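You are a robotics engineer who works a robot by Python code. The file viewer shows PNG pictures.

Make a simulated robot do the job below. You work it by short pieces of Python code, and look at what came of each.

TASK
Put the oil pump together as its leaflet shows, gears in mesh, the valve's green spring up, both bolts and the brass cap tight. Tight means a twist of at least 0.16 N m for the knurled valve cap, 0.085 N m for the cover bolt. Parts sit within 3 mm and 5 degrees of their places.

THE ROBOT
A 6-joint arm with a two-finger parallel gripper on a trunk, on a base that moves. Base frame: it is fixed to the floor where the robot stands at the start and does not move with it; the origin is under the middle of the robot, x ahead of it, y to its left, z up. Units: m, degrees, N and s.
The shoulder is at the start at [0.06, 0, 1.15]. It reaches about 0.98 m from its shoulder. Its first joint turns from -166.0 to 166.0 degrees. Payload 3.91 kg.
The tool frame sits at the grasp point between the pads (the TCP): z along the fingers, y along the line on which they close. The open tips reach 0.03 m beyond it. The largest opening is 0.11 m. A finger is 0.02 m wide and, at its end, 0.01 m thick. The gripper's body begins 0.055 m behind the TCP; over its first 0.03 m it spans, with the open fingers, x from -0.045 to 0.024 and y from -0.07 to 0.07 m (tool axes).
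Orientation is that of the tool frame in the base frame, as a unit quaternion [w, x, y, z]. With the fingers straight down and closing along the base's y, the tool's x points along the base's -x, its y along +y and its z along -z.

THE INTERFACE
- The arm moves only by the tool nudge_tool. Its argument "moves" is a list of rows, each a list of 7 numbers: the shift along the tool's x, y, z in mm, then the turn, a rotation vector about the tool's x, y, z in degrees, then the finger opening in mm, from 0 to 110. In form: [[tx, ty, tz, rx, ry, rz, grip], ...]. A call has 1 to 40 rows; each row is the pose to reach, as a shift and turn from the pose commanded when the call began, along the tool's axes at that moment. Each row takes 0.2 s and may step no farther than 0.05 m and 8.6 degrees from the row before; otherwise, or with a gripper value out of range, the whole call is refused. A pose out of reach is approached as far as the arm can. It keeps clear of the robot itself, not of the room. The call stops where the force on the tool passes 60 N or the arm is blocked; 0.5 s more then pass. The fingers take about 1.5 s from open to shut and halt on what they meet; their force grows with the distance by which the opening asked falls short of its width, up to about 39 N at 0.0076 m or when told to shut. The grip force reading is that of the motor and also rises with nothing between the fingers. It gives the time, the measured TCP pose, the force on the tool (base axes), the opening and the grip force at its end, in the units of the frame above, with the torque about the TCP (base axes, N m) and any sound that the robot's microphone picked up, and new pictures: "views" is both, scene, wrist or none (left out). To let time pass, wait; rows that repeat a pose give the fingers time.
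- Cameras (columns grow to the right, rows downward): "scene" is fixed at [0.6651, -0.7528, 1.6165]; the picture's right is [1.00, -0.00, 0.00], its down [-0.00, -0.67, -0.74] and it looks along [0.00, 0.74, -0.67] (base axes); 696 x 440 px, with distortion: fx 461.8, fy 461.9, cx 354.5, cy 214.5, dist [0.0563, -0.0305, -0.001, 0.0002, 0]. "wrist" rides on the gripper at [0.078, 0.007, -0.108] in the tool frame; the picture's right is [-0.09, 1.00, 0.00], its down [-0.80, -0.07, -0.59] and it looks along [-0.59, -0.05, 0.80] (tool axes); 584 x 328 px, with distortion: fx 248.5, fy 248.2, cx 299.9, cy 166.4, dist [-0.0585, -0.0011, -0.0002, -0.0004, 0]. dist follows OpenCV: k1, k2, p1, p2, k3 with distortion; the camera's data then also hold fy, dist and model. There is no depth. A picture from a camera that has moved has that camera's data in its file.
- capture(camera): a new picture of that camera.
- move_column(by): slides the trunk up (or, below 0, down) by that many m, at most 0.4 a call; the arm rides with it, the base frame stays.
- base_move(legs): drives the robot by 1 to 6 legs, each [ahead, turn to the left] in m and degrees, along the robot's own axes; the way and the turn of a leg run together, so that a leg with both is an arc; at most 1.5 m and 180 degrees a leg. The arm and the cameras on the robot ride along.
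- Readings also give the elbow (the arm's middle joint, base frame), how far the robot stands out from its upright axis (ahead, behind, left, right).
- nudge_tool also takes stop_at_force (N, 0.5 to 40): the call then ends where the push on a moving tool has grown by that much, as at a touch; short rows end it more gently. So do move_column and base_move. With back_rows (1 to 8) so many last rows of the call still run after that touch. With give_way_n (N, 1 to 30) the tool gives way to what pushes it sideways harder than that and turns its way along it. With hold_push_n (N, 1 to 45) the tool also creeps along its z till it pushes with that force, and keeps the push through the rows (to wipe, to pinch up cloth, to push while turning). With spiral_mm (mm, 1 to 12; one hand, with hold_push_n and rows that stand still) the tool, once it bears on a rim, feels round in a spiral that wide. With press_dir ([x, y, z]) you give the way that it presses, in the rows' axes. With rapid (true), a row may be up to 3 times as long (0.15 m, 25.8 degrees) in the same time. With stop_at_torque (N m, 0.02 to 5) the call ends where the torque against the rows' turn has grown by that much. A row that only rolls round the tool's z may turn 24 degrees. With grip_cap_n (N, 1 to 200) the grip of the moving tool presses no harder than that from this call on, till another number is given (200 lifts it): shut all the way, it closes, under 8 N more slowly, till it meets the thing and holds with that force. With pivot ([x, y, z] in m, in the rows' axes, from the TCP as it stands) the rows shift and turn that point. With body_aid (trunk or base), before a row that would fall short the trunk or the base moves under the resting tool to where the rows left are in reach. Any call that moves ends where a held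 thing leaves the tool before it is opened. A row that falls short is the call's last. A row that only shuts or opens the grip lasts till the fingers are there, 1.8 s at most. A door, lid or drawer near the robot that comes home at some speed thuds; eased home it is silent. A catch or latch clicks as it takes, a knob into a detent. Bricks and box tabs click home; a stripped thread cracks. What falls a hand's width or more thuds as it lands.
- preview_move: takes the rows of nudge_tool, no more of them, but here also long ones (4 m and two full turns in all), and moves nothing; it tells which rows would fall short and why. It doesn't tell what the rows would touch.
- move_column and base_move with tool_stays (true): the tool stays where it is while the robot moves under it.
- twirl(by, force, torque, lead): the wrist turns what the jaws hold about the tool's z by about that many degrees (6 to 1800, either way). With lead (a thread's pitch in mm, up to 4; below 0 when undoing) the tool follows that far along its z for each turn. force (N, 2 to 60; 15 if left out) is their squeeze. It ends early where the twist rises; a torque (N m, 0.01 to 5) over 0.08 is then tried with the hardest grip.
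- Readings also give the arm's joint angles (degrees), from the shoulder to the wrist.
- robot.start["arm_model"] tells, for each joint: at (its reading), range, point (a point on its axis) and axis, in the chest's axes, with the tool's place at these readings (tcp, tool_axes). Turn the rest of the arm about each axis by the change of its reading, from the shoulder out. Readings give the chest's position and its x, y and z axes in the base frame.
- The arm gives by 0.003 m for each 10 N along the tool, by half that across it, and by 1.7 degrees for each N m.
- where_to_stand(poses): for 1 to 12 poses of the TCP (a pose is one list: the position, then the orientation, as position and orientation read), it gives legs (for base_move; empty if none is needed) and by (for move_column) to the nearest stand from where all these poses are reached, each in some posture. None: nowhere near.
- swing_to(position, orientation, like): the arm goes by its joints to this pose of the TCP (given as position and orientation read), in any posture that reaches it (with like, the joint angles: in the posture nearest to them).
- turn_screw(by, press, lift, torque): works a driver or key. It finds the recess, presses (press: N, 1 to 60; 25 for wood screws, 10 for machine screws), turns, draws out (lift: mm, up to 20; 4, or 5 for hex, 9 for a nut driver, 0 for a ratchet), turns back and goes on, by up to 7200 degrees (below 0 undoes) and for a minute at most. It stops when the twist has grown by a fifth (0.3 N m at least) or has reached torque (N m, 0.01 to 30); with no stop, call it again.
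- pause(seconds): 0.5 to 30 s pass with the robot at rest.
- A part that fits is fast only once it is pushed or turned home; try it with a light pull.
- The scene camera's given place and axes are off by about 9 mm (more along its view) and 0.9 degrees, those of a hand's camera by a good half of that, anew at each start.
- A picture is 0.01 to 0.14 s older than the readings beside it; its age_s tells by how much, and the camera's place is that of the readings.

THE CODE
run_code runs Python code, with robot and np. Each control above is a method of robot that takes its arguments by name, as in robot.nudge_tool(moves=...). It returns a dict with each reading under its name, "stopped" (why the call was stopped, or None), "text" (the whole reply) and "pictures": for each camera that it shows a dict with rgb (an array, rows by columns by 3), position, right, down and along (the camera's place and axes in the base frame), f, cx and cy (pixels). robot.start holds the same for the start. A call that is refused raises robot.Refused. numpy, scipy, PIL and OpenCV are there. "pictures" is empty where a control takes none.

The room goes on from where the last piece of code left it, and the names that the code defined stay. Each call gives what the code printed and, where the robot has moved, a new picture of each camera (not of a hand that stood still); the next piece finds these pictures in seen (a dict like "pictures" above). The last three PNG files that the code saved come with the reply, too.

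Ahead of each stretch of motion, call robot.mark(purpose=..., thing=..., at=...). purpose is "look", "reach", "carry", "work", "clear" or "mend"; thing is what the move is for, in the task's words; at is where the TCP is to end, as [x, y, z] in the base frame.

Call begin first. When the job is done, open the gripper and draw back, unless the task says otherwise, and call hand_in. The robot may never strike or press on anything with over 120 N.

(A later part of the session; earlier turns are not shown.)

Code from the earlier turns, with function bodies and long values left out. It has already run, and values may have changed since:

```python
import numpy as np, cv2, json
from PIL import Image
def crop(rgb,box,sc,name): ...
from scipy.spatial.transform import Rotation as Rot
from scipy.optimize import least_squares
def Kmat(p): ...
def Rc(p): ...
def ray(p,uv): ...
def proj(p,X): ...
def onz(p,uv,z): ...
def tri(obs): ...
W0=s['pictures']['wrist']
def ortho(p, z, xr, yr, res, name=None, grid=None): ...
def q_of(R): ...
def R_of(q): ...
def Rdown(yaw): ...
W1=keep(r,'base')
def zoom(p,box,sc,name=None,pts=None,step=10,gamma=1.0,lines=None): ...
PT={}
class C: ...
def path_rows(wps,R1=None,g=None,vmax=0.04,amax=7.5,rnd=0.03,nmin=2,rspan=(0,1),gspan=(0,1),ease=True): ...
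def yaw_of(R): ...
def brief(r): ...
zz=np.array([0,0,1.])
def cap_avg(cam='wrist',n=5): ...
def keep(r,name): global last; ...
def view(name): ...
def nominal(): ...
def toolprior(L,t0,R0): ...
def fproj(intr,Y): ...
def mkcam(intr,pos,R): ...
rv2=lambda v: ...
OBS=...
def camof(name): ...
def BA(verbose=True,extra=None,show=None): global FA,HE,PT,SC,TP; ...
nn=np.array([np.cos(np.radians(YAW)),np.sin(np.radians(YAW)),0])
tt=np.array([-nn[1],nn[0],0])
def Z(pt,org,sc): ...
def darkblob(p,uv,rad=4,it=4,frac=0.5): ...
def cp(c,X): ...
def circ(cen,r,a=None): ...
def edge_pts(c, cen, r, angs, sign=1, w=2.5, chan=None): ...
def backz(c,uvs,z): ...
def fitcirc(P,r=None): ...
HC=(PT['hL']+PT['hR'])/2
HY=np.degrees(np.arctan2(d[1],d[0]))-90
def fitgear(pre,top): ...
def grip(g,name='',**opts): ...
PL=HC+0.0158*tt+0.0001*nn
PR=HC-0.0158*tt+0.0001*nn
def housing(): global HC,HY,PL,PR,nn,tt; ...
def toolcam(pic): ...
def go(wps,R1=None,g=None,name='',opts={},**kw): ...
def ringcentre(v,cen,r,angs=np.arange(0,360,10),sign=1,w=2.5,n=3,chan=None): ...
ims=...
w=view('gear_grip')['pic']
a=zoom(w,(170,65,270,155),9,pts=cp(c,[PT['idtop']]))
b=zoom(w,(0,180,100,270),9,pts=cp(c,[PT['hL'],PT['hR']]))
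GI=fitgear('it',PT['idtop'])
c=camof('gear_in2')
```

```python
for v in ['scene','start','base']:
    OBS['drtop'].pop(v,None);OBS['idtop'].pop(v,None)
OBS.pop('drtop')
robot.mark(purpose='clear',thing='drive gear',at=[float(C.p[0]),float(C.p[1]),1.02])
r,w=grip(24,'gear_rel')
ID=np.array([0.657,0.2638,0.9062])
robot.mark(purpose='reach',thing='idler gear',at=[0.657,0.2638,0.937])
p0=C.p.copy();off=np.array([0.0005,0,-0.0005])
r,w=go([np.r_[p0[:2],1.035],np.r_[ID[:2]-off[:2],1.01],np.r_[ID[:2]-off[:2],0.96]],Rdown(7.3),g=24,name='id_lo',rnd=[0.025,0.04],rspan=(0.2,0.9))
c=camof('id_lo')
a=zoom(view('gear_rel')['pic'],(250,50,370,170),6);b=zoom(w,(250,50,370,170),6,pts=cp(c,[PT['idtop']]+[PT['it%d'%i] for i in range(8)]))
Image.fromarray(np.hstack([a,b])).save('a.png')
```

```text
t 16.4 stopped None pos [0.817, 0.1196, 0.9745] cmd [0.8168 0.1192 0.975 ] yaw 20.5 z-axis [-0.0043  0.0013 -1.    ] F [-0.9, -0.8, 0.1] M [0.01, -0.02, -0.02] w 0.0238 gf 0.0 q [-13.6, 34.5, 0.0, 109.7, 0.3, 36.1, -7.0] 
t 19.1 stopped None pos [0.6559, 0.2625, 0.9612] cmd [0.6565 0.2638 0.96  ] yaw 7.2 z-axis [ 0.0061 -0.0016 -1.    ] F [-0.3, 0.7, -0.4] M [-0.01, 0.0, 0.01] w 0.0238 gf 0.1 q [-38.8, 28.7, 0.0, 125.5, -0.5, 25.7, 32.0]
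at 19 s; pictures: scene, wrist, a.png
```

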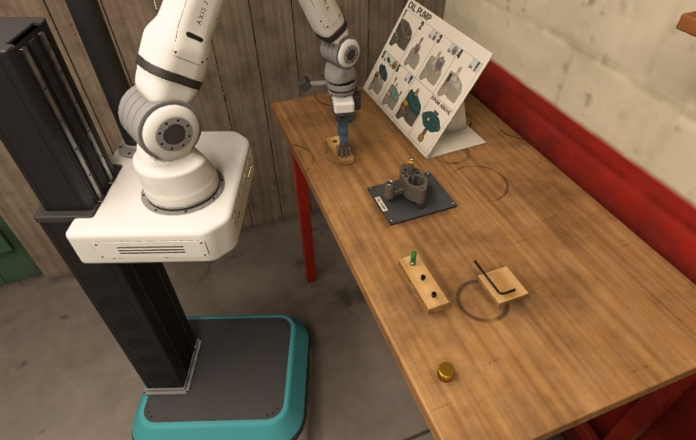

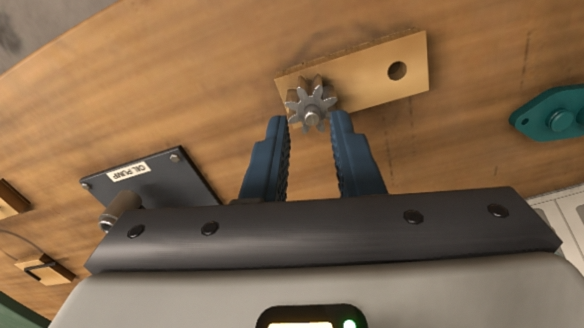

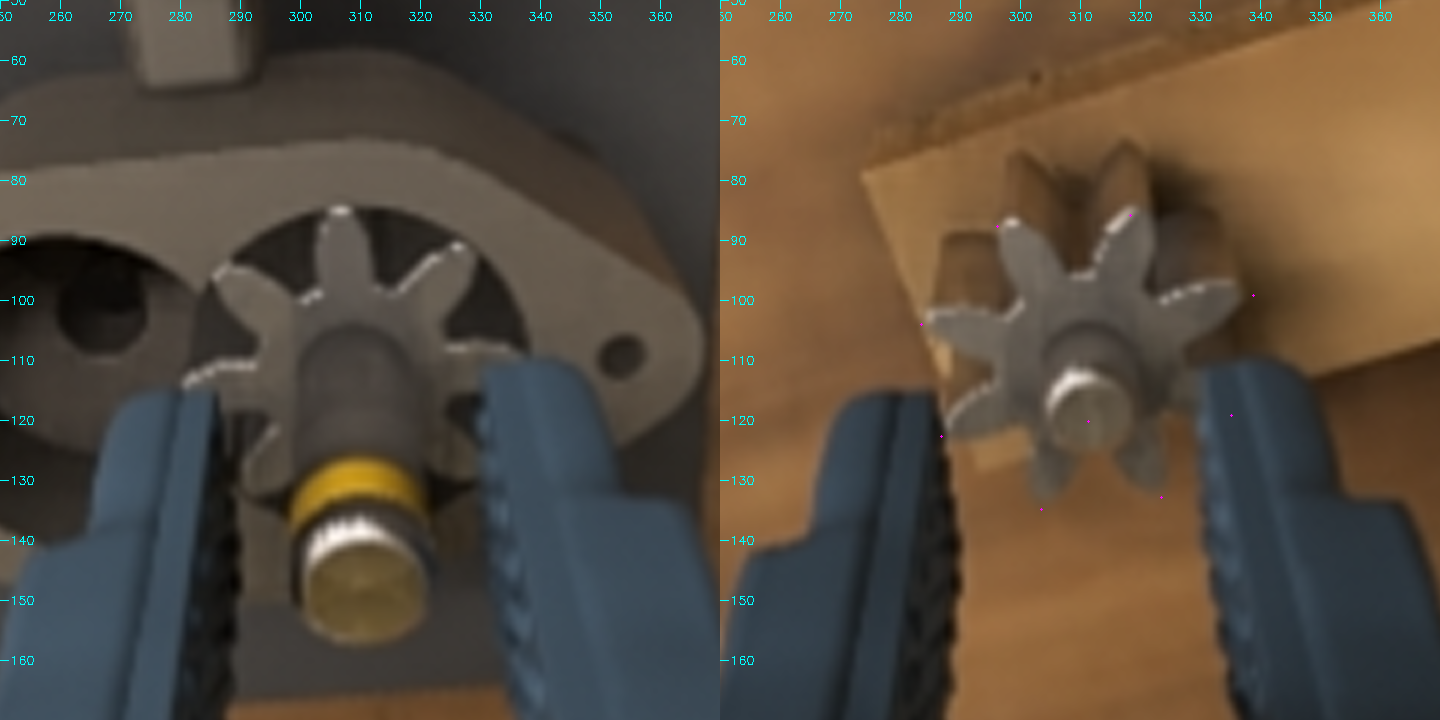

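```python
tips=[(1011,217),(1137,206),(1241,293),None,(1155,491),(1043,500),(946,427),(925,320)]
for i,pt in enumerate(tips):
    if pt: OBS['it%d'%i]['id_lo']=Z((pt[0]-720,pt[1]),(250,50),6)
OBS['idtop']['id_lo']=Z((1091-720,418),(250,50),6);OBS['blk1']['id_lo']=Z((861-720,176),(250,50),6)
OBS['cvR']['id_lo']=darkblob(w,cp(c,PT['cvR']),5)
BA(show=['hL','hR','vbore','idtop','cvL','cvR','blk1']);housing()
GI=fitgear('it',np.mean([PT['it%d'%i] for i in range(8)],0));print(GI,np.mean([PT['it%d'%i] for i in range(8)],0))
c=camof('id_lo');print('tp-cmd',c['tp']-C.p,c['tR'][:,2],'idler in tool',c['tR'].T@(GI[0][:3]-c['tp']))
# want the point 30 mm along the tool on the gear axis
tipnow=c['tp']+c['tR']@[0,0,0.029];dlt=np.r_[GI[0][:2],GI[0][2]+0.0015]-tipnow;print(dlt)
r,w=go([C.p+dlt*[1,1,0.3],C.p+dlt],g=18,name='id_at',vmax=0.01,opts=dict(stop_at_force=4))
r,w2=grip(0,'id_grip')
a=zoom(w,(250,60,370,180),6);b=zoom(w2,(250,60,370,180),6)
Image.fromarray(np.hstack([a,b])).save('a.png')
```

```text
cost 55.42362997090029 HE dt [-6.7297 -3.7039  1.9187] +- [0.3972 0.303  1.9404] dr [-0.0719 -0.9386 -0.0189] +- [0.1207 0.1049 0.076 ] HE t [ 0.0707  0.0031 -0.1067]
scene [  1.1515   0.393  -13.117 ] [-0.5474  0.8353  0.2998] finger [0.0096 0.0287 0.0024]
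base [ 0.01 -0.19 -0.11] [ 0.01 -0.   -0.06]
gear_grip [-0.21 -0.2  -0.05] [-0.01 -0.01  0.01]
gear_hi [ 0.23  0.43 -0.32] [-0.02 -0.03 -0.03]
gear_in [ 0.    0.02 -0.05] [0.   0.01 0.03]
gear_in2 [ 0.36 -0.31  0.4 ] [0.02 0.   0.01]
gear_lo [-0.34  0.12  0.36] [-0.05  0.01  0.07]
gear_over [-0.43  0.02 -0.28] [-0.02  0.02  0.01]
id_lo [0.5  0.18 0.18] [ 0.02 -0.02 -0.  ]
start [-0.99 -0.44 -0.69] [ 0.07  0.01 -0.06]
vbore [0.7653 0.0837 0.9292] [0.4 0.3 2. ]
hL [0.8059 0.1466 0.9301] [0.5 0.3 2. ]
hR [0.8369 0.0625 0.9301] [0.6 0.4 2.1]
idtop [0.6564 0.2645 0.9212] [0.7 0.3 2.3]
cvR [0.6725 0.4575 0.8724] [0.7 1.  2.4]
cvL [0.6538 0.5459 0.872 ] [0.8 1.7 2.6]
blk1 [0.6437 0.2363 0.8821] [0.5 0.4 2.2]
{('BR', 'gear_hi'): [0.3, 0.7], ('cvS', 'start'): [-0.5, -0.7], ('it0', 'gear_grip'): [-0.0, 0.6], ('it2', 'gear_lo'): [0.1, 0.6]}
housing [0.8214 0.1046 0.9301] 20.22781656427196 0.08960539875983474
(array([  0.6563,   0.2642,   0.9076,   0.019 , 209.9377]), np.float64(0.4243218984026989)) [0.6563 0.2642 0.9075]
tp-cmd [-0.0004 -0.0012  0.0012] [ 0.0054 -0.0029 -1.    ] idler in tool [-0.0001  0.0018  0.0536]
[ 0.      0.0017 -0.0231]
t 20.6 stopped None pos [0.6569, 0.2657, 0.9368] cmd [0.6565 0.2655 0.9369] yaw 7.2 z-axis [ 0.0041 -0.0017 -1.    ] F [-0.3, 0.2, -0.6] M [0.01, 0.03, 0.01] w 0.0191 gf 0.1 q [-39.0, 32.1, 0.0, 125.3, -0.6, 22.7, 32.3] 
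t 21.4 stopped None pos [0.6552, 0.2658, 0.9374] cmd [0.6565 0.2655 0.9369] yaw 7.2 z-axis [ 0.0041 -0.0017 -1.    ] F [0.2, 0.0, 0.2] M [-0.02, 0.01, 0.02] w 0.0099 gf 38.2 q [-39.0, 32.0, 0.0, 125.2, -0.5, 22.8, 32.2]
at 21 s; pictures: scene, wrist, a.png
```

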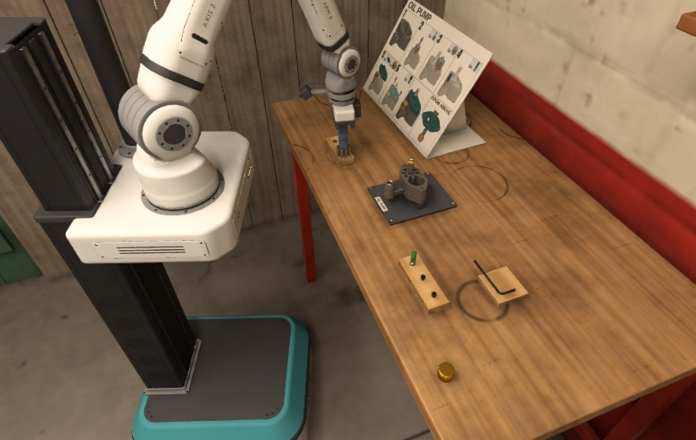

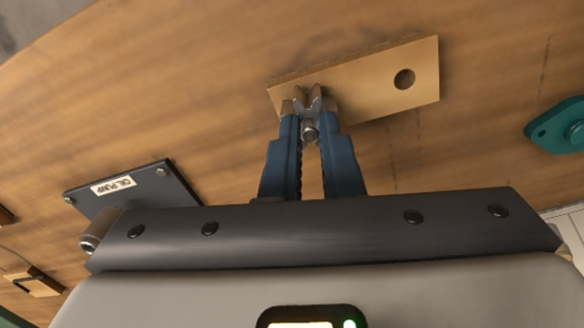

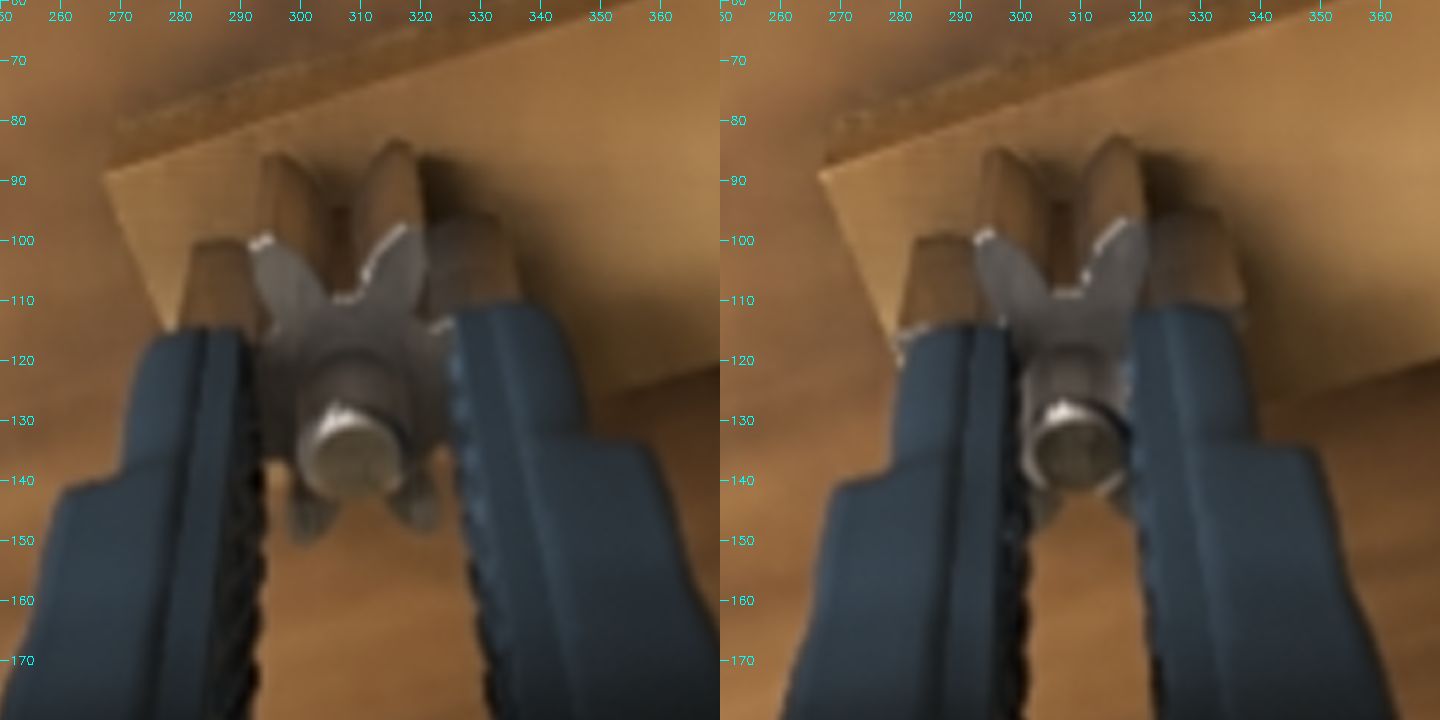

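```python
robot.mark(purpose='carry',thing='idler gear',at=[float(PR[0]),float(PR[1]),0.96])
p0=C.p.copy()
r,w=go([np.r_[p0[:2],1.065],np.r_[PR[:2],1.065],np.r_[PR[:2],0.995]],Rdown(-25),name='id_over',rnd=[0.09,0.03],rspan=(0.12,0.8))
c=camof('id_over')
zoom(w,(220,20,420,170),7,'a.png',pts=np.r_[cp(c,circ(PL,0.019)),cp(c,circ(PR,0.019)),cp(c,[PT['hL'],PT['hR'],PT['vbore']])],gamma=0.8)
```

```text
t 24.3 stopped None pos [0.8282, 0.088, 0.9968] cmd [0.8268 0.0897 0.995 ] yaw -25.1 z-axis [-0.0033 -0.0054 -1.    ] F [-0.5, 0.3, -1.3] M [0.01, -0.02, -0.02] w 0.0099 gf 38.9 q [-10.1, 32.6, 0.0, 108.8, -0.4, 38.8, 35.5]
at 24 s; pictures: scene, wrist, a.png
```

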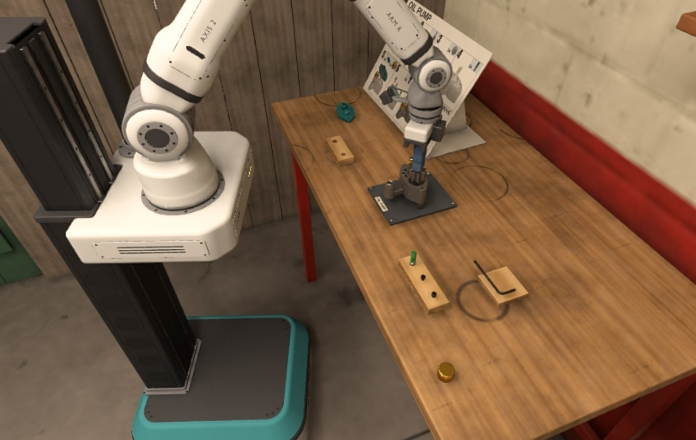

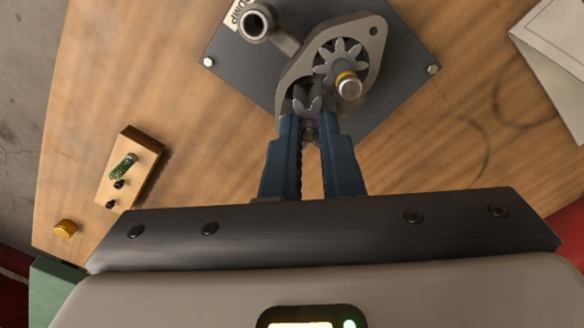

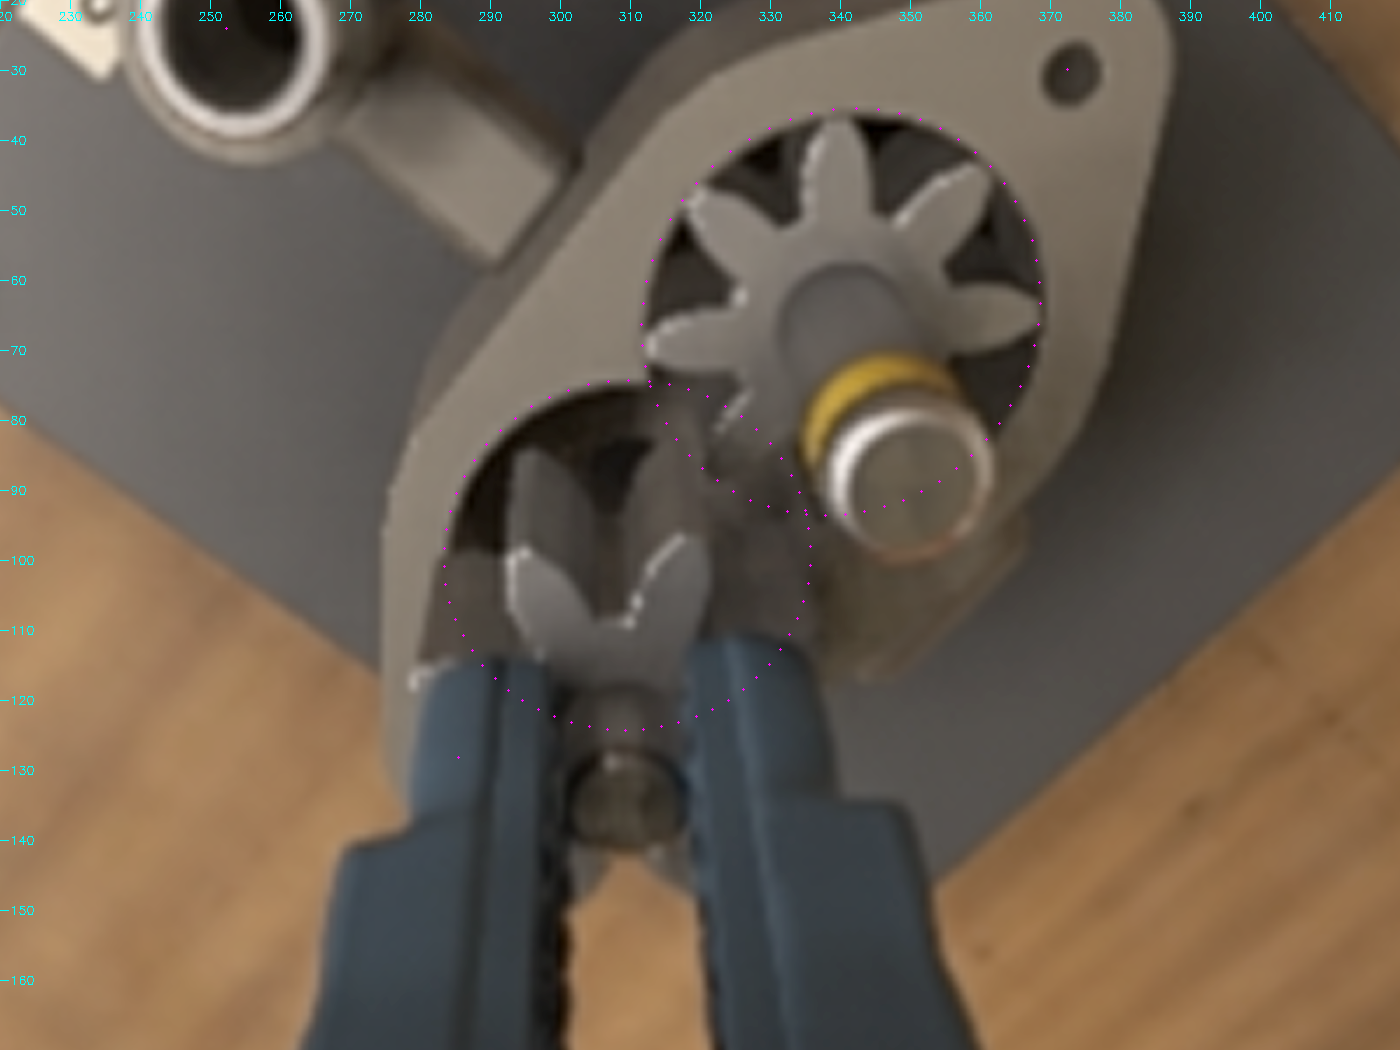

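```python
v='id_over';w=view(v)['pic'];c=camof(v)
OBS['hL'][v]=darkblob(w,Z((1071,73),(220,20),7),7)
o=ringcentre(v,onz(c,(253,24.5),PT['vbore'][2]),0.0064,w=1.6);print(o);OBS['vbore'][v]=o[0]
OBS['FR'][v]=(208.5,62.0);OBS['BL'][v]=(432.8,70.2)
OBS['pL']={};OBS['pR']={};PT['pL']=PL.copy();PT['pR']=PR.copy()
for vv,aL,aR in [('base',np.arange(-35,216,5),np.arange(145,396,5)),('gear_hi',np.arange(-35,216,5),np.arange(145,396,5)),('gear_lo',np.arange(-35,216,5),np.arange(145,396,5)),('gear_over',np.arange(90,235,5),np.arange(130,380,5)),('gear_in',None,np.arange(130,350,5)),('gear_in2',None,np.arange(130,350,5))]:
    for k,a in (('pL',aL),('pR',aR)):
        if a is not None: OBS[k][vv]=ringcentre(vv,PT[k],0.0191,HY+a,w=3)[0]
E=edge_pts(c,PL,0.0191,HY+np.r_[np.arange(12,35,3),np.arange(57,80,3),np.arange(102,125,3),np.arange(147,170,3),np.arange(192,215,3)],w=2.5)
x,e=fitcirc(backz(c,E,HC[2]));print(x,e);OBS['pL'][v]=tuple(cp(c,np.r_[x[:2],HC[2]]))
BA(show=['hL','hR','vbore','pL','pR']);housing()
c=camof(v);print('tp-cmd',c['tp']-C.p,c['tR'][:,2],yaw_of(c['tR']))
P=backz(c,[Z(q,(220,20),7) for q in [(838,115),(981,165),(1040,318),(646,345),(692,195)]],HC[2])-PL
print('drive phase',np.degrees(np.arctan2(P[:,1],P[:,0]))%45,np.hypot(P[:,0],P[:,1]),'housing',HY)
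tc=toolcam(w)
for zt in (0.029,0.030,0.031):
    P=backz(tc,[Z(q,(220,20),7) for q in [(518,547),(689,532)]],zt);m=P.mean(0);d=P[1]-P[0];h=np.sqrt(0.0189**2-(np.linalg.norm(d)/2)**2);u=np.array([d[1],-d[0],0])/np.linalg.norm(d)
    print(zt,P[:,:2].tolist(),np.linalg.norm(d),'centre',m-h*u,'gap dir',np.degrees(np.arctan2(u[1],u[0])))
print(backz(tc,[Z(q,(220,20),7) for q in [(524,446),(680,425)]],0.055))
print('stub',onz(tc,Z((625,803),(220,20),7),0.0165))
print('pocket in tool',c['tR'].T@(PR-c['tp']))
zoom(w,(40,110,180,250),7,'a.png',pts=cp(c,[PT['cap'],PT['b1'],PT['b2'],PT['vtop']]))
zoom(w,(190,0,450,100),6,'b.png',pts=[OBS[k][v] for k in ['FR','BL','hL','vbore','pL']])
```

```text
((np.float64(252.89787780237583), np.float64(24.89437215307109)), array([0.7659, 0.0838, 0.9292]), np.float64(0.0066039330792059), np.float64(9.851093875640845e-05))
[0.8166 0.1195 0.0191] 7.283595716355073e-05
cost 61.77388041430969 HE dt [-6.5041 -3.6631  2.015 ] +- [0.3808 0.2823 1.93  ] dr [-0.1091 -0.9623 -0.0369] +- [0.112  0.0975 0.0735] HE t [ 0.0708  0.0032 -0.1066]
scene [  0.2398  -0.523  -11.9405] [-0.5786  0.8898  0.255 ] finger [0.0096 0.0287 0.0024]
base [-0.02 -0.21 -0.07] [-0.01 -0.01 -0.05]
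gear_grip [-0.15 -0.18 -0.17] [-0.02 -0.    0.  ]
gear_hi [ 0.19  0.42 -0.39] [-0.04 -0.04 -0.03]
gear_in [0.14 0.04 0.04] [0.01 0.01 0.03]
gear_in2 [ 0.52 -0.31  0.52] [0.03 0.   0.  ]
gear_lo [-0.3   0.11  0.23] [-0.07 -0.    0.06]
gear_over [-0.32  0.03 -0.19] [-0.01  0.    0.03]
id_lo [0.56 0.18 0.15] [ 0.02 -0.02 -0.  ]
id_over [-0.44 -0.02  0.01] [ 0.06  0.05 -0.02]
start [-1.11 -0.37 -0.72] [ 0.07  0.01 -0.06]
vbore [0.7654 0.0836 0.9291] [0.4 0.3 2. ]
hL [0.806  0.1466 0.9301] [0.4 0.3 2. ]
hR [0.8371 0.0625 0.93  ] [0.5 0.3 2.1]
pL [0.8162 0.1194 0.93  ] [0.5 0.3 2. ]
pR [0.8271 0.0899 0.9299] [0.5 0.3 2.1]
{('BR', 'gear_hi'): [0.3, 0.7], ('cvS', 'start'): [-0.5, -0.7], ('it0', 'gear_grip'): [-0.0, 0.6], ('it2', 'gear_lo'): [0.1, 0.6]}
housing [0.8215 0.1045 0.93  ] 20.278178631834876 0.08970952090362562
tp-cmd [ 0.0011 -0.0015  0.0012] [-0.0029 -0.0056 -1.    ] -25.02332163213752
drive phase [20.8562 22.2843 18.5605 19.3367 20.7534] [0.0191 0.0187 0.0188 0.019  0.0192] housing 20.278178631834876
0.029 [[0.01914494804466612, -0.007110879833303968], [0.019130665136821802, 0.006734985209810597]] 0.013845872409985525 centre [ 0.0016 -0.0002  0.029 ] gap dir 0.059104291846675594
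0.03 [[0.018764053262523533, -0.007186631637651842], [0.018749665038230535, 0.006761327275350856]] 0.013947966334194017 centre [ 0.0012 -0.0002  0.03  ] gap dir 0.059104291846723486
0.031 [[0.018383158480380933, -0.007262383441999719], [0.018368664939639276, 0.0067876693408911145]] 0.01405006025840251 centre [ 0.0008 -0.0003  0.031 ] gap dir 0.059104291846685794
[[ 0.019  -0.0074  0.055 ]
 [ 0.0196  0.0072  0.055 ]]
stub [0.0018 0.     0.0165]
pocket in tool [0.0014 0.0014 0.0662]
at 24 s; pictures: a.png, b.png
```

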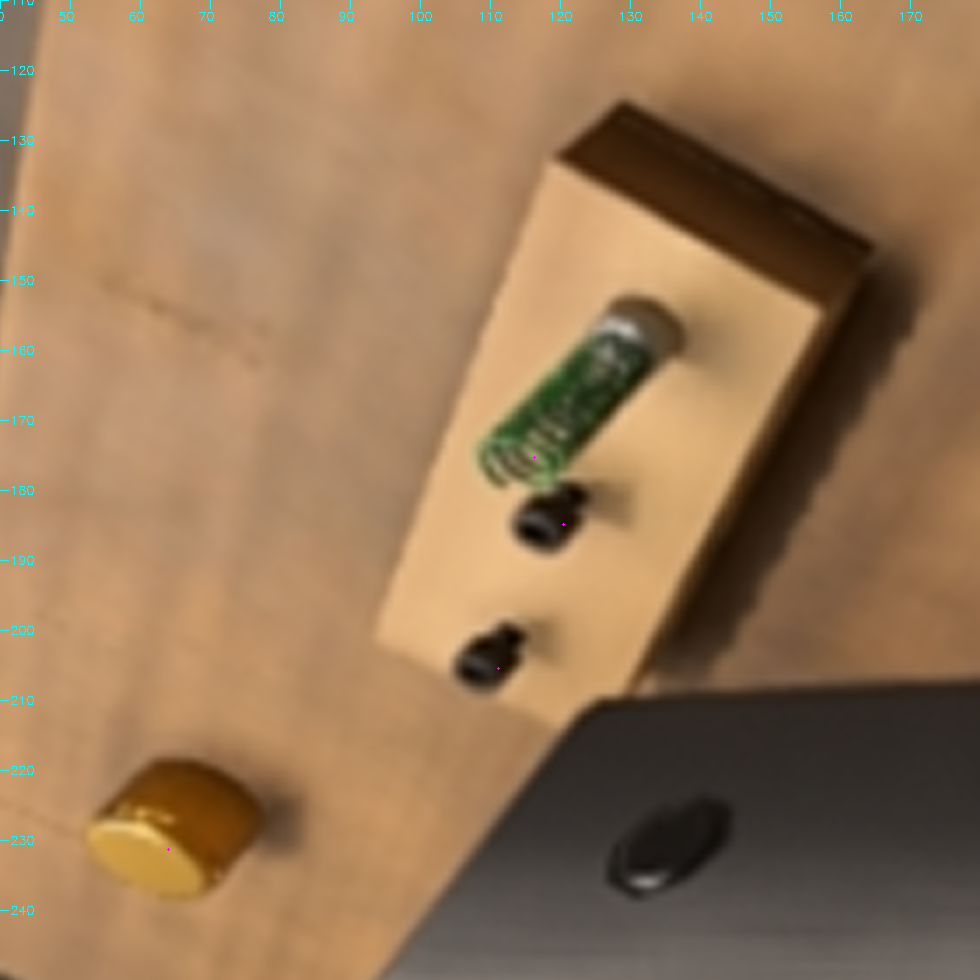

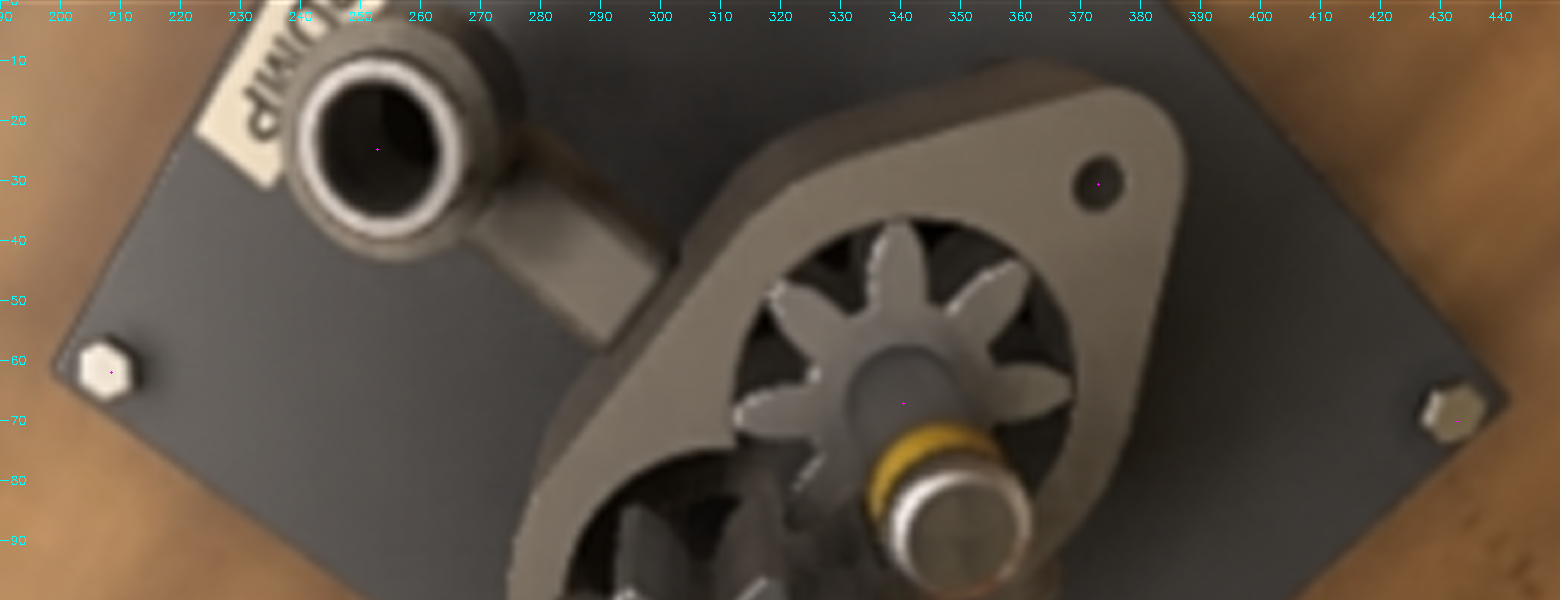

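```python
def localize(v,obs,sig=0.3):
    L=view(v);p0,R0=toolprior(L,*nominal())
    def f(x):
        R=R0@rv2(x[3:]);p=p0+x[:3];cpos=p+R@HE[0];cR=R@HE[1]
        return np.concatenate([(fproj(W0,(np.asarray(X)-cpos)@cR)-uv)/sig for X,uv in obs]+[x[:3]/0.0005,x[3:]/np.radians(0.08)])
    s_=least_squares(f,np.zeros(6),x_scale=0.001,loss='soft_l1');TP[v]=(p0+s_.x[:3],R0@rv2(s_.x[3:]))
    print('loc',np.round(s_.x[:3]*1e3,2),'res',np.round(s_.fun[:-6]*sig,2),'tp-cmd',np.round((TP[v][0]-L['cmd'])*1e3,2),'z',TP[v][1][:,2],'yaw %.2f'%yaw_of(TP[v][1]))
    return camof(v)
def loc_housing(v,holes=('hL',),vb=True):
    c=camof(v);obs=[]
    for k in holes:
        px=np.linalg.norm(cp(c,PT[k]+[0,0.0025,0])-cp(c,PT[k]))
        uv=darkblob(c,cp(c,PT[k]),px*1.7);obs.append((PT[k],uv));OBS[k][v]=uv
    if vb:
        uv=ringcentre(v,PT['vbore'],0.0065,w=2.5)[0];obs.append((PT['vbore'],uv));OBS['vbore'][v]=uv
    return localize(v,obs)
r,w=go([C.p+[0.0011,0.0005,-0.007]],name='id_over2',vmax=0.004)
c=loc_housing('id_over2');print('pocket in tool',c['tR'].T@(PR-c['tp']))
```

```text
t 25.1 stopped None pos [0.8284, 0.0903, 0.9883] cmd [0.8279 0.0902 0.988 ] yaw -25.1 z-axis [-0.0013 -0.0059 -1.    ] F [0.4, 0.3, -1.1] M [-0.02, -0.02, 0.02] w 0.0099 gf 39.1 q [-10.2, 33.4, 0.0, 108.8, -0.4, 37.9, 35.6] 
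loc [-0.17 -0.23  0.24] res [ 0.08  0.1  -0.15 -0.08] tp-cmd [ 0.86 -0.84  0.51] z [-0.0007 -0.0062 -1.    ] yaw -25.06
pocket in tool [ 0.0019 -0.0001  0.0585]
at 25 s; pictures: scene, wrist
```

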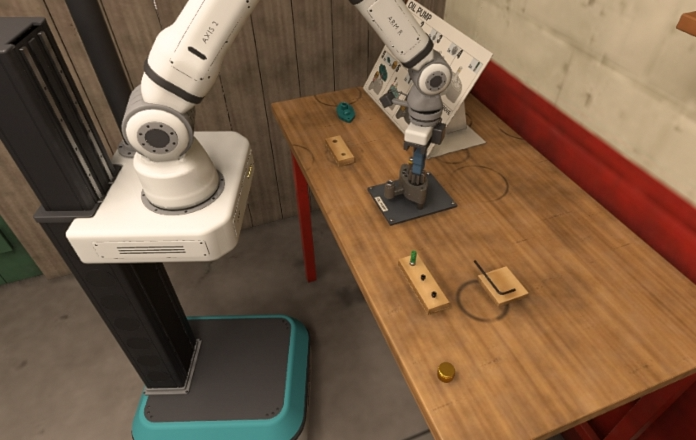

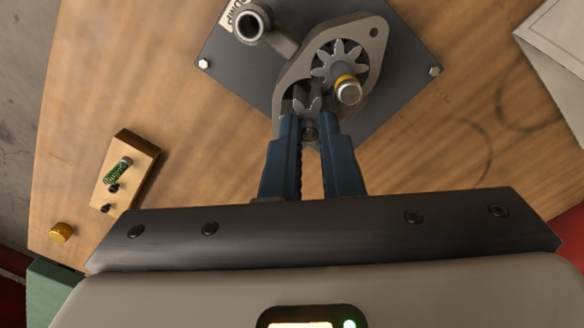

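```python
p=C.p+C.R@[0.0003,0,0]
r,w=go([p-[0,0,0.002],np.r_[p[:2],0.958]],name='id_in',vmax=0.004,ease=False,opts=dict(stop_at_force=8))
c=loc_housing('id_in');print('pocket in tool',c['tR'].T@(PR-c['tp']))
zoom(w,(220,20,420,170),7,'a.png',pts=np.r_[cp(c,circ(PL,0.019)),cp(c,circ(PR,0.019))],gamma=0.8)
```

```text
t 27.2 stopped None pos [0.8277, 0.0898, 0.9594] cmd [0.8277 0.0904 0.958 ] yaw -25.1 z-axis [-0.0009 -0.0039 -1.    ] F [-0.1, -0.4, 1.0] M [0.04, -0.03, 0.01] w 0.0099 gf 38.7 q [-10.4, 36.4, 0.0, 109.3, -0.4, 34.2, 35.8] 
loc [ 0.37 -1.03  0.39] res [ 0.05  0.22 -0.1  -0.08] tp-cmd [-0.04 -0.52  1.32] z [-0.0003 -0.0036 -1.    ] yaw -25.05
pocket in tool [ 0.0005 -0.0003  0.0293]
at 27 s; pictures: scene, wrist, a.png
```

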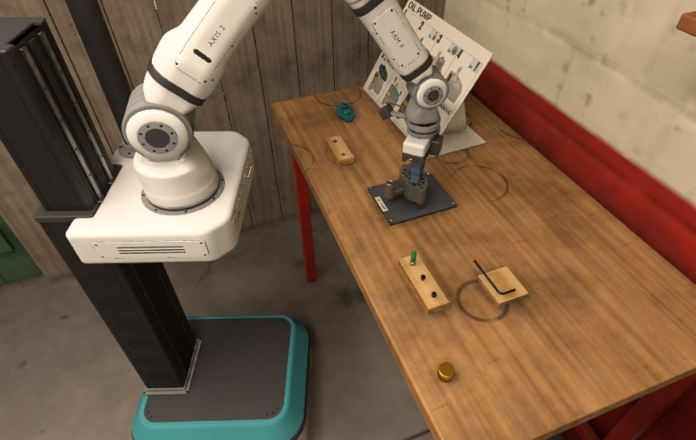

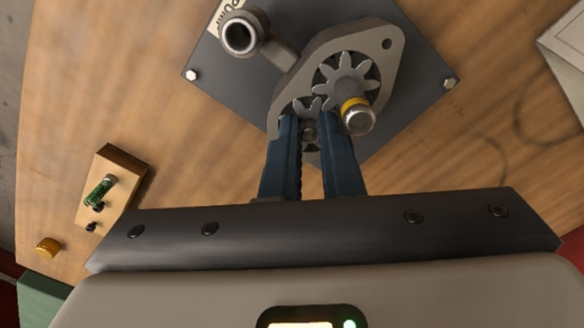

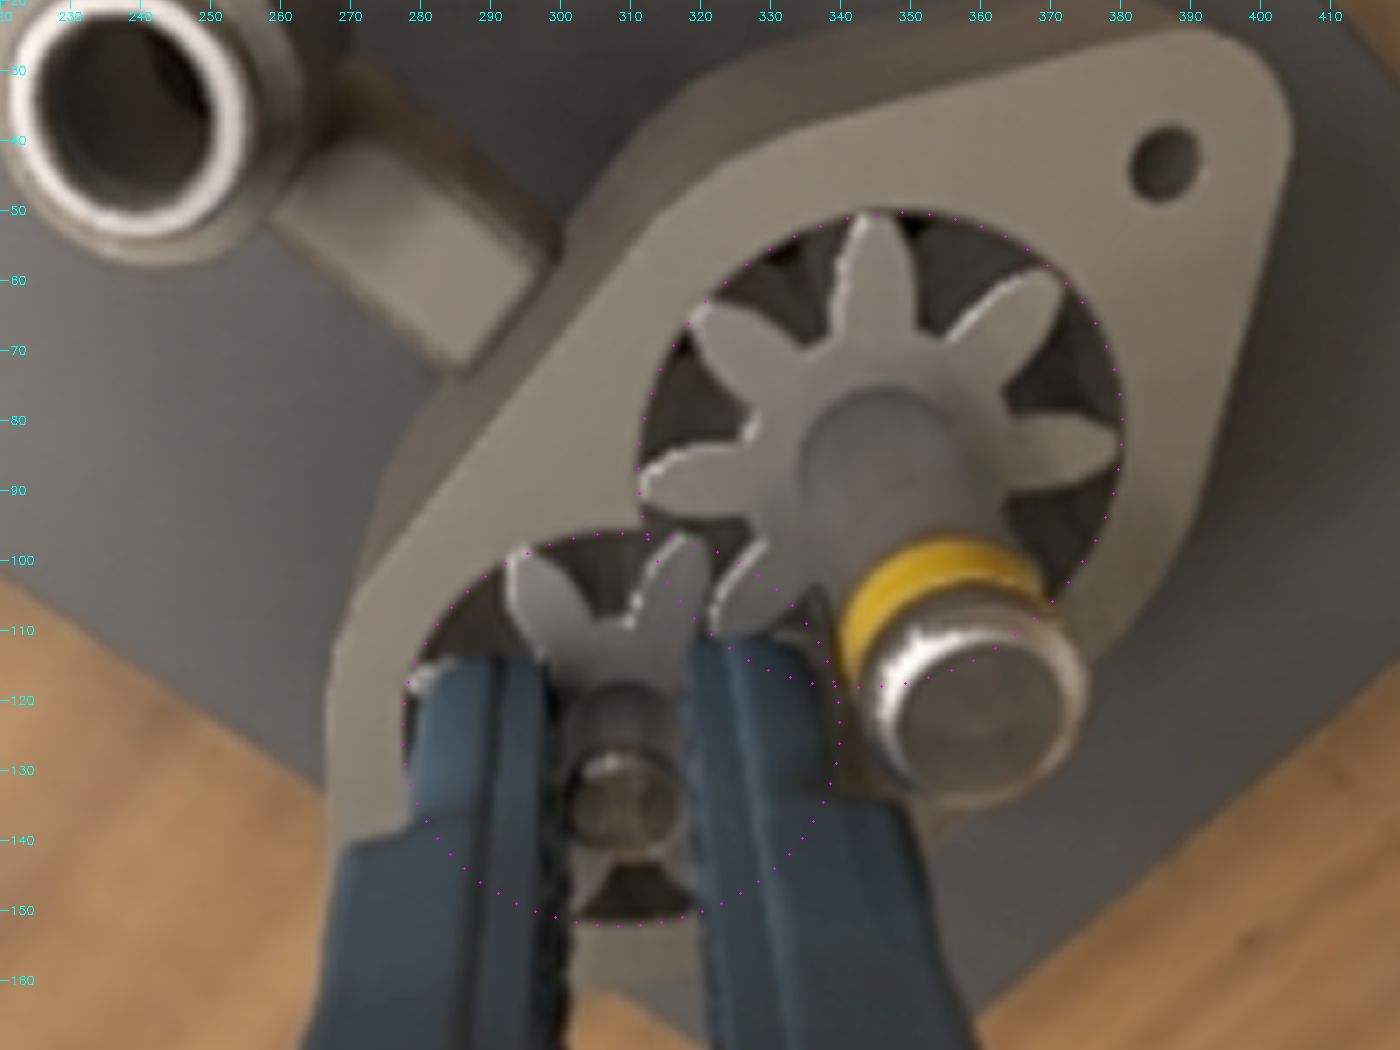

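```python
zoom(view('id_in')['pic'],(25,130,165,270),7,'a.png')
zoom(W1,(70,95,210,165),10,'b.png')
sc_=cap_avg('scene',8);S1=sc_
zoom(sc_,(390,240,470,390),8,'c.png')
```

```text
at 27 s; pictures: a.png, b.png, c.png
```

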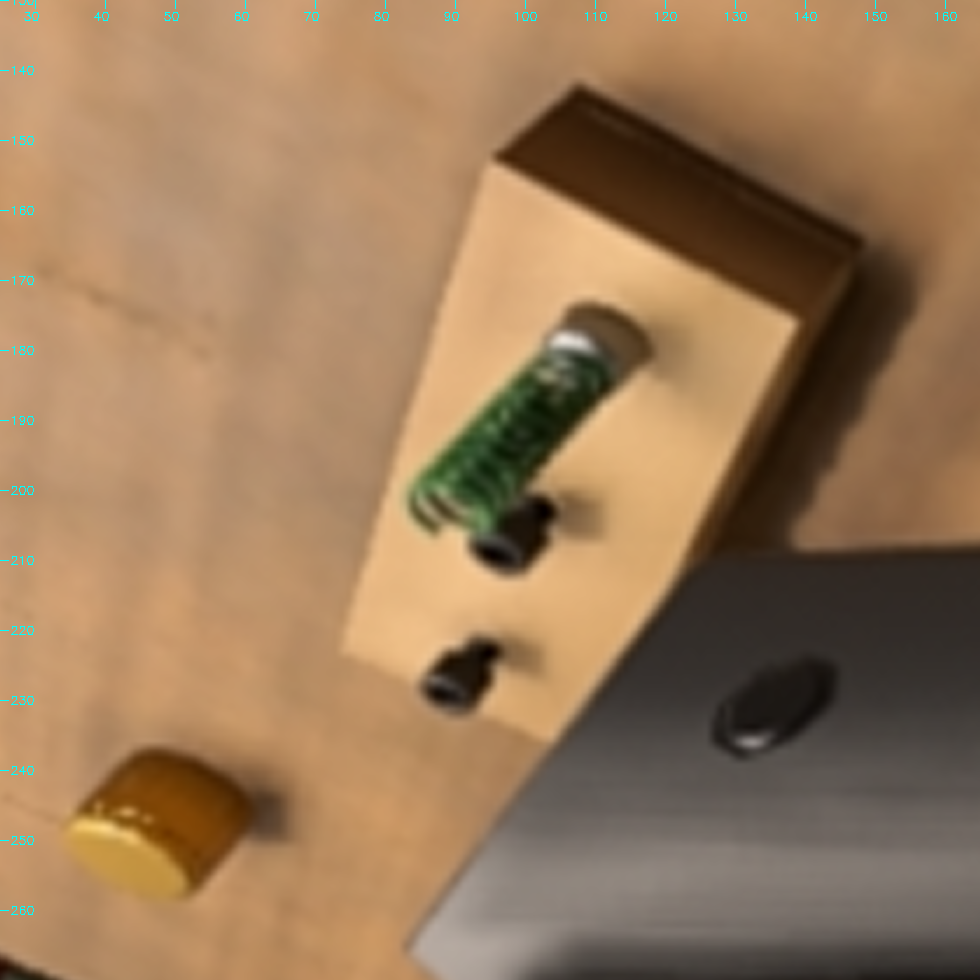

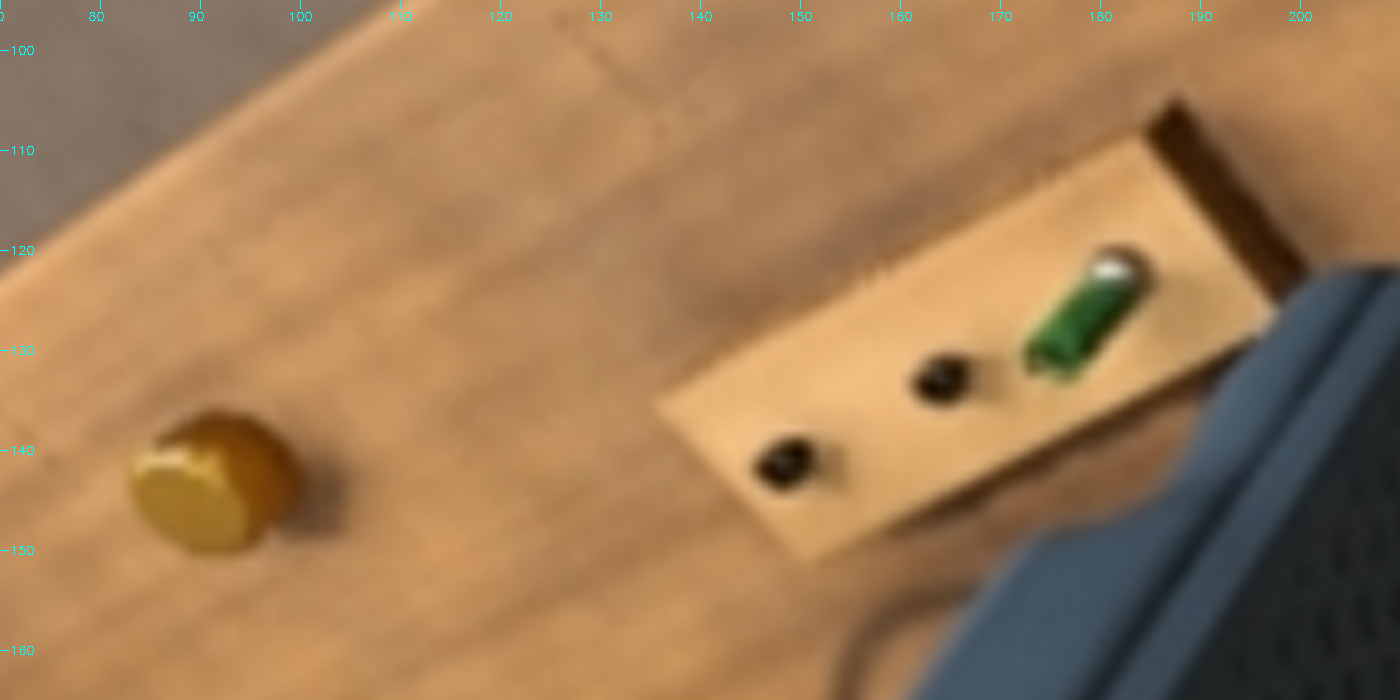

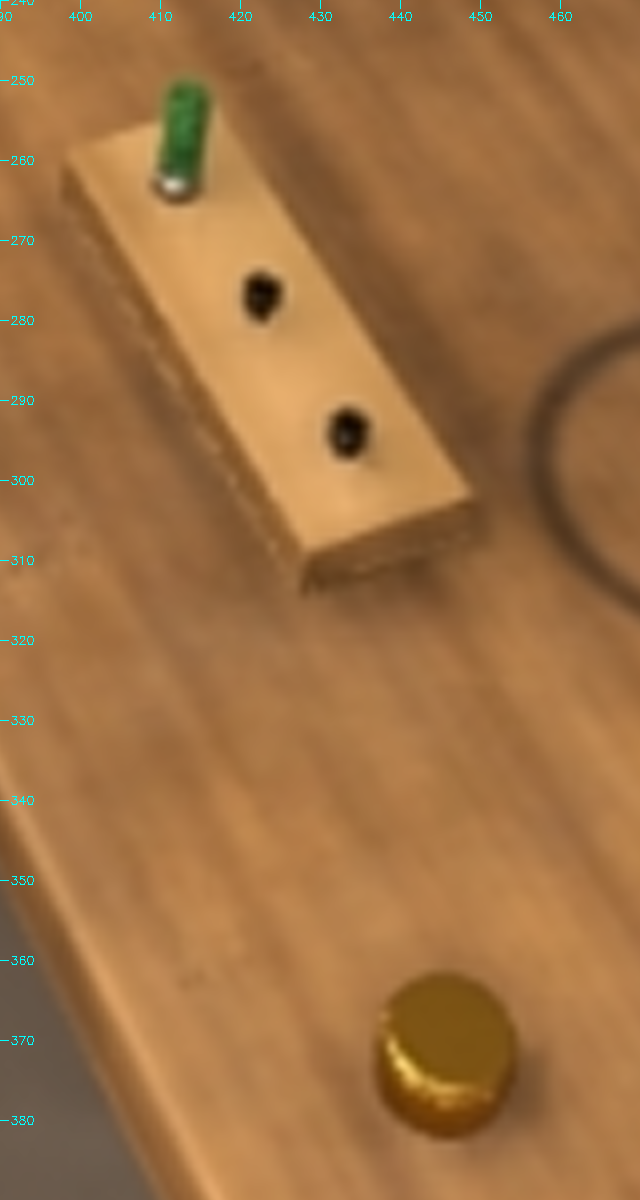

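```python
A=lambda p:Z(p,(25,130),7);B=lambda p:Z(p,(70,95),10);S_=lambda p:Z(p,(390,240),8);O_=lambda p:Z(p,(40,110),7)
OBS['vtop']=dict(id_in=A((452,512)),base=B((1054,358)),scene=S_((189,97)),id_over=O_((516,466)))
OBS['vbase']=dict(id_in=A((606,342)),base=B((1122,272)),scene=S_((177,183)),id_over=O_((641,331)))
OBS['b1']=dict(id_in=A((501,552)),base=B((938,383)),scene=S_((262,290)),id_over=O_((542,530)))
OBS['b2']=dict(id_in=A((448,693)),base=B((780,468)),scene=S_((349,427)),id_over=O_((480,670)))
OBS['cap']=dict(id_in=A((126,861)),base=B((188,501)),scene=S_((448,1033)),id_over=O_((146,861)))
OBS['k1']=dict(id_in=A((492,159)),base=B((1142,131)),scene=S_((66,153)),id_over=O_((553,157)))
OBS['k2']=dict(id_in=A((800,323)),id_over=O_((824,314)))
OBS['k3']=dict(id_in=A((340,652)),base=B((655,404)),scene=S_((305,553)),id_over=O_((373,639)))
OBS['k4']=dict(base=B((807,565)),scene=S_((474,491)))
OBS['k1b']=dict(id_in=A((581,85)),base=B((1179,95)),id_over=O_((624,99)))
BA(show=['hL','hR','vbore','pL','pR','vtop','vbase','b1','b2','cap','k1','k2','k3','k4','k1b']);housing()
```

```text
cost 70.17051636433386 HE dt [-6.6597 -3.8119  2.1165] +- [0.3626 0.2646 1.9233] dr [-0.077  -0.9285 -0.0313] +- [0.1033 0.0907 0.0719] HE t [ 0.0707  0.003  -0.1065]
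scene [  0.0971   1.3566 -12.1507] [-0.6223  0.8929  0.3203] finger [0.0096 0.0288 0.0023]
base [-0.04 -0.12  0.02] [ 0.02 -0.01 -0.03]
gear_grip [-0.19 -0.17 -0.11] [-0.02 -0.01  0.01]
gear_hi [ 0.21  0.37 -0.33] [-0.04 -0.04 -0.03]
gear_in [ 0.11  0.17 -0.04] [0.   0.01 0.03]
gear_in2 [ 0.48 -0.17  0.42] [0.02 0.   0.  ]
gear_lo [-0.32  0.11  0.3 ] [-0.07 -0.    0.06]
gear_over [-0.34  0.14 -0.26] [-0.02  0.    0.02]
id_in [ 0.34 -0.79  0.25] [ 0.    0.   -0.01]
id_lo [0.57 0.23 0.12] [ 0.02 -0.02  0.  ]
id_over [-0.42  0.14 -0.35] [ 0.03  0.05 -0.04]
id_over2 [-0.22 -0.    0.1 ] [0.   0.01 0.  ]
start [-0.95 -0.41 -0.72] [ 0.07  0.01 -0.06]
vbore [0.7655 0.0838 0.9288] [0.3 0.2 2. ]
hL [0.8059 0.1467 0.9299] [0.4 0.2 2. ]
hR [0.8371 0.0626 0.9297] [0.5 0.3 2. ]
cap [ 0.8308 -0.3572  0.8799] [0.8 1.3 2.3]
b1 [ 0.8151 -0.1649  0.8906] [0.6 0.9 2.1]
b2 [ 0.8305 -0.2072  0.8908] [0.7 0.9 2.2]
vtop [ 0.7997 -0.1229  0.9157] [0.5 0.8 2.1]
pL [0.8163 0.1196 0.9298] [0.4 0.3 2. ]
pR [0.8271 0.09   0.9297] [0.5 0.3 2. ]
vbase [ 0.7993 -0.1226  0.8817] [0.6 0.8 2.1]
k1 [ 0.7713 -0.1096  0.88  ] [0.5 0.8 2.1]
k2 [ 0.8129 -0.0962  0.8788] [1.1 4.2 4.4]
k3 [ 0.8177 -0.2356  0.8804] [0.7 1.  2.2]
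k4 [ 0.8596 -0.2195  0.8816] [0.9 1.  2.3]
k1b [ 0.7714 -0.1088  0.8614] [0.6 1.2 2.4]
{('FR', 'scene'): [0.6, -0.2], ('FR', 'id_over'): [-0.6, -0.0], ('BR', 'gear_hi'): [0.3, 0.7], ('cvS', 'start'): [-0.5, -0.7], ('it0', 'gear_grip'): [-0.0, 0.6], ('it2', 'gear_lo'): [0.1, 0.6]}
housing [0.8215 0.1047 0.9298] 20.32226807526007 0.0896943260406007
at 27 s; pictures: none, as the robot has not moved
```

```python
robot.mark(purpose='clear',thing='idler gear',at=[float(C.p[0]),float(C.p[1]),1.0])
r,w=grip(19,'id_rel')
V=np.r_[(PT['vtop'][:2]+PT['vbase'][:2])/2,PT['vtop'][2]]
robot.mark(purpose='reach',thing='valve',at=[float(V[0]),float(V[1]),0.933])
p0=C.p.copy()
r,w=go([np.r_[p0[:2],1.01],np.r_[V[:2],1.005],np.r_[V[:2],0.957]],Rdown(0),g=24,name='v_lo',rnd=[0.025,0.04],rspan=(0.25,0.85),gspan=(0.3,0.8))
c=camof('v_lo')
a=zoom(view('id_rel')['pic'],(250,50,390,170),6);b=zoom(w,(190,50,370,170),6,pts=cp(c,[PT[k] for k in ['vtop','vbase','b1','b2','k1','k2']]))
Image.fromarray(np.hstack([a,b])).save('a.png')
```

```text
t 28.0 stopped None pos [0.828, 0.0913, 0.9588] cmd [0.8277 0.0904 0.958 ] yaw -25.1 z-axis [-0.0009 -0.0039 -1.    ] F [0.3, 0.0, -0.1] M [-0.01, -0.01, -0.01] w 0.0187 gf 0.1 q [-10.3, 36.6, 0.0, 109.2, -0.4, 34.2, 35.7] 
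t 30.7 stopped None pos [0.8013, -0.1222, 0.958] cmd [ 0.7995 -0.1227  0.957 ] yaw -0.0 z-axis [ 0.    -0.004 -1.   ] F [0.7, -0.4, -0.2] M [0.01, 0.05, 0.02] w 0.0239 gf 0.1 q [14.5, 34.9, 0.0, 113.2, -0.3, 31.9, -14.3]
at 31 s; pictures: scene, wrist, a.png
```

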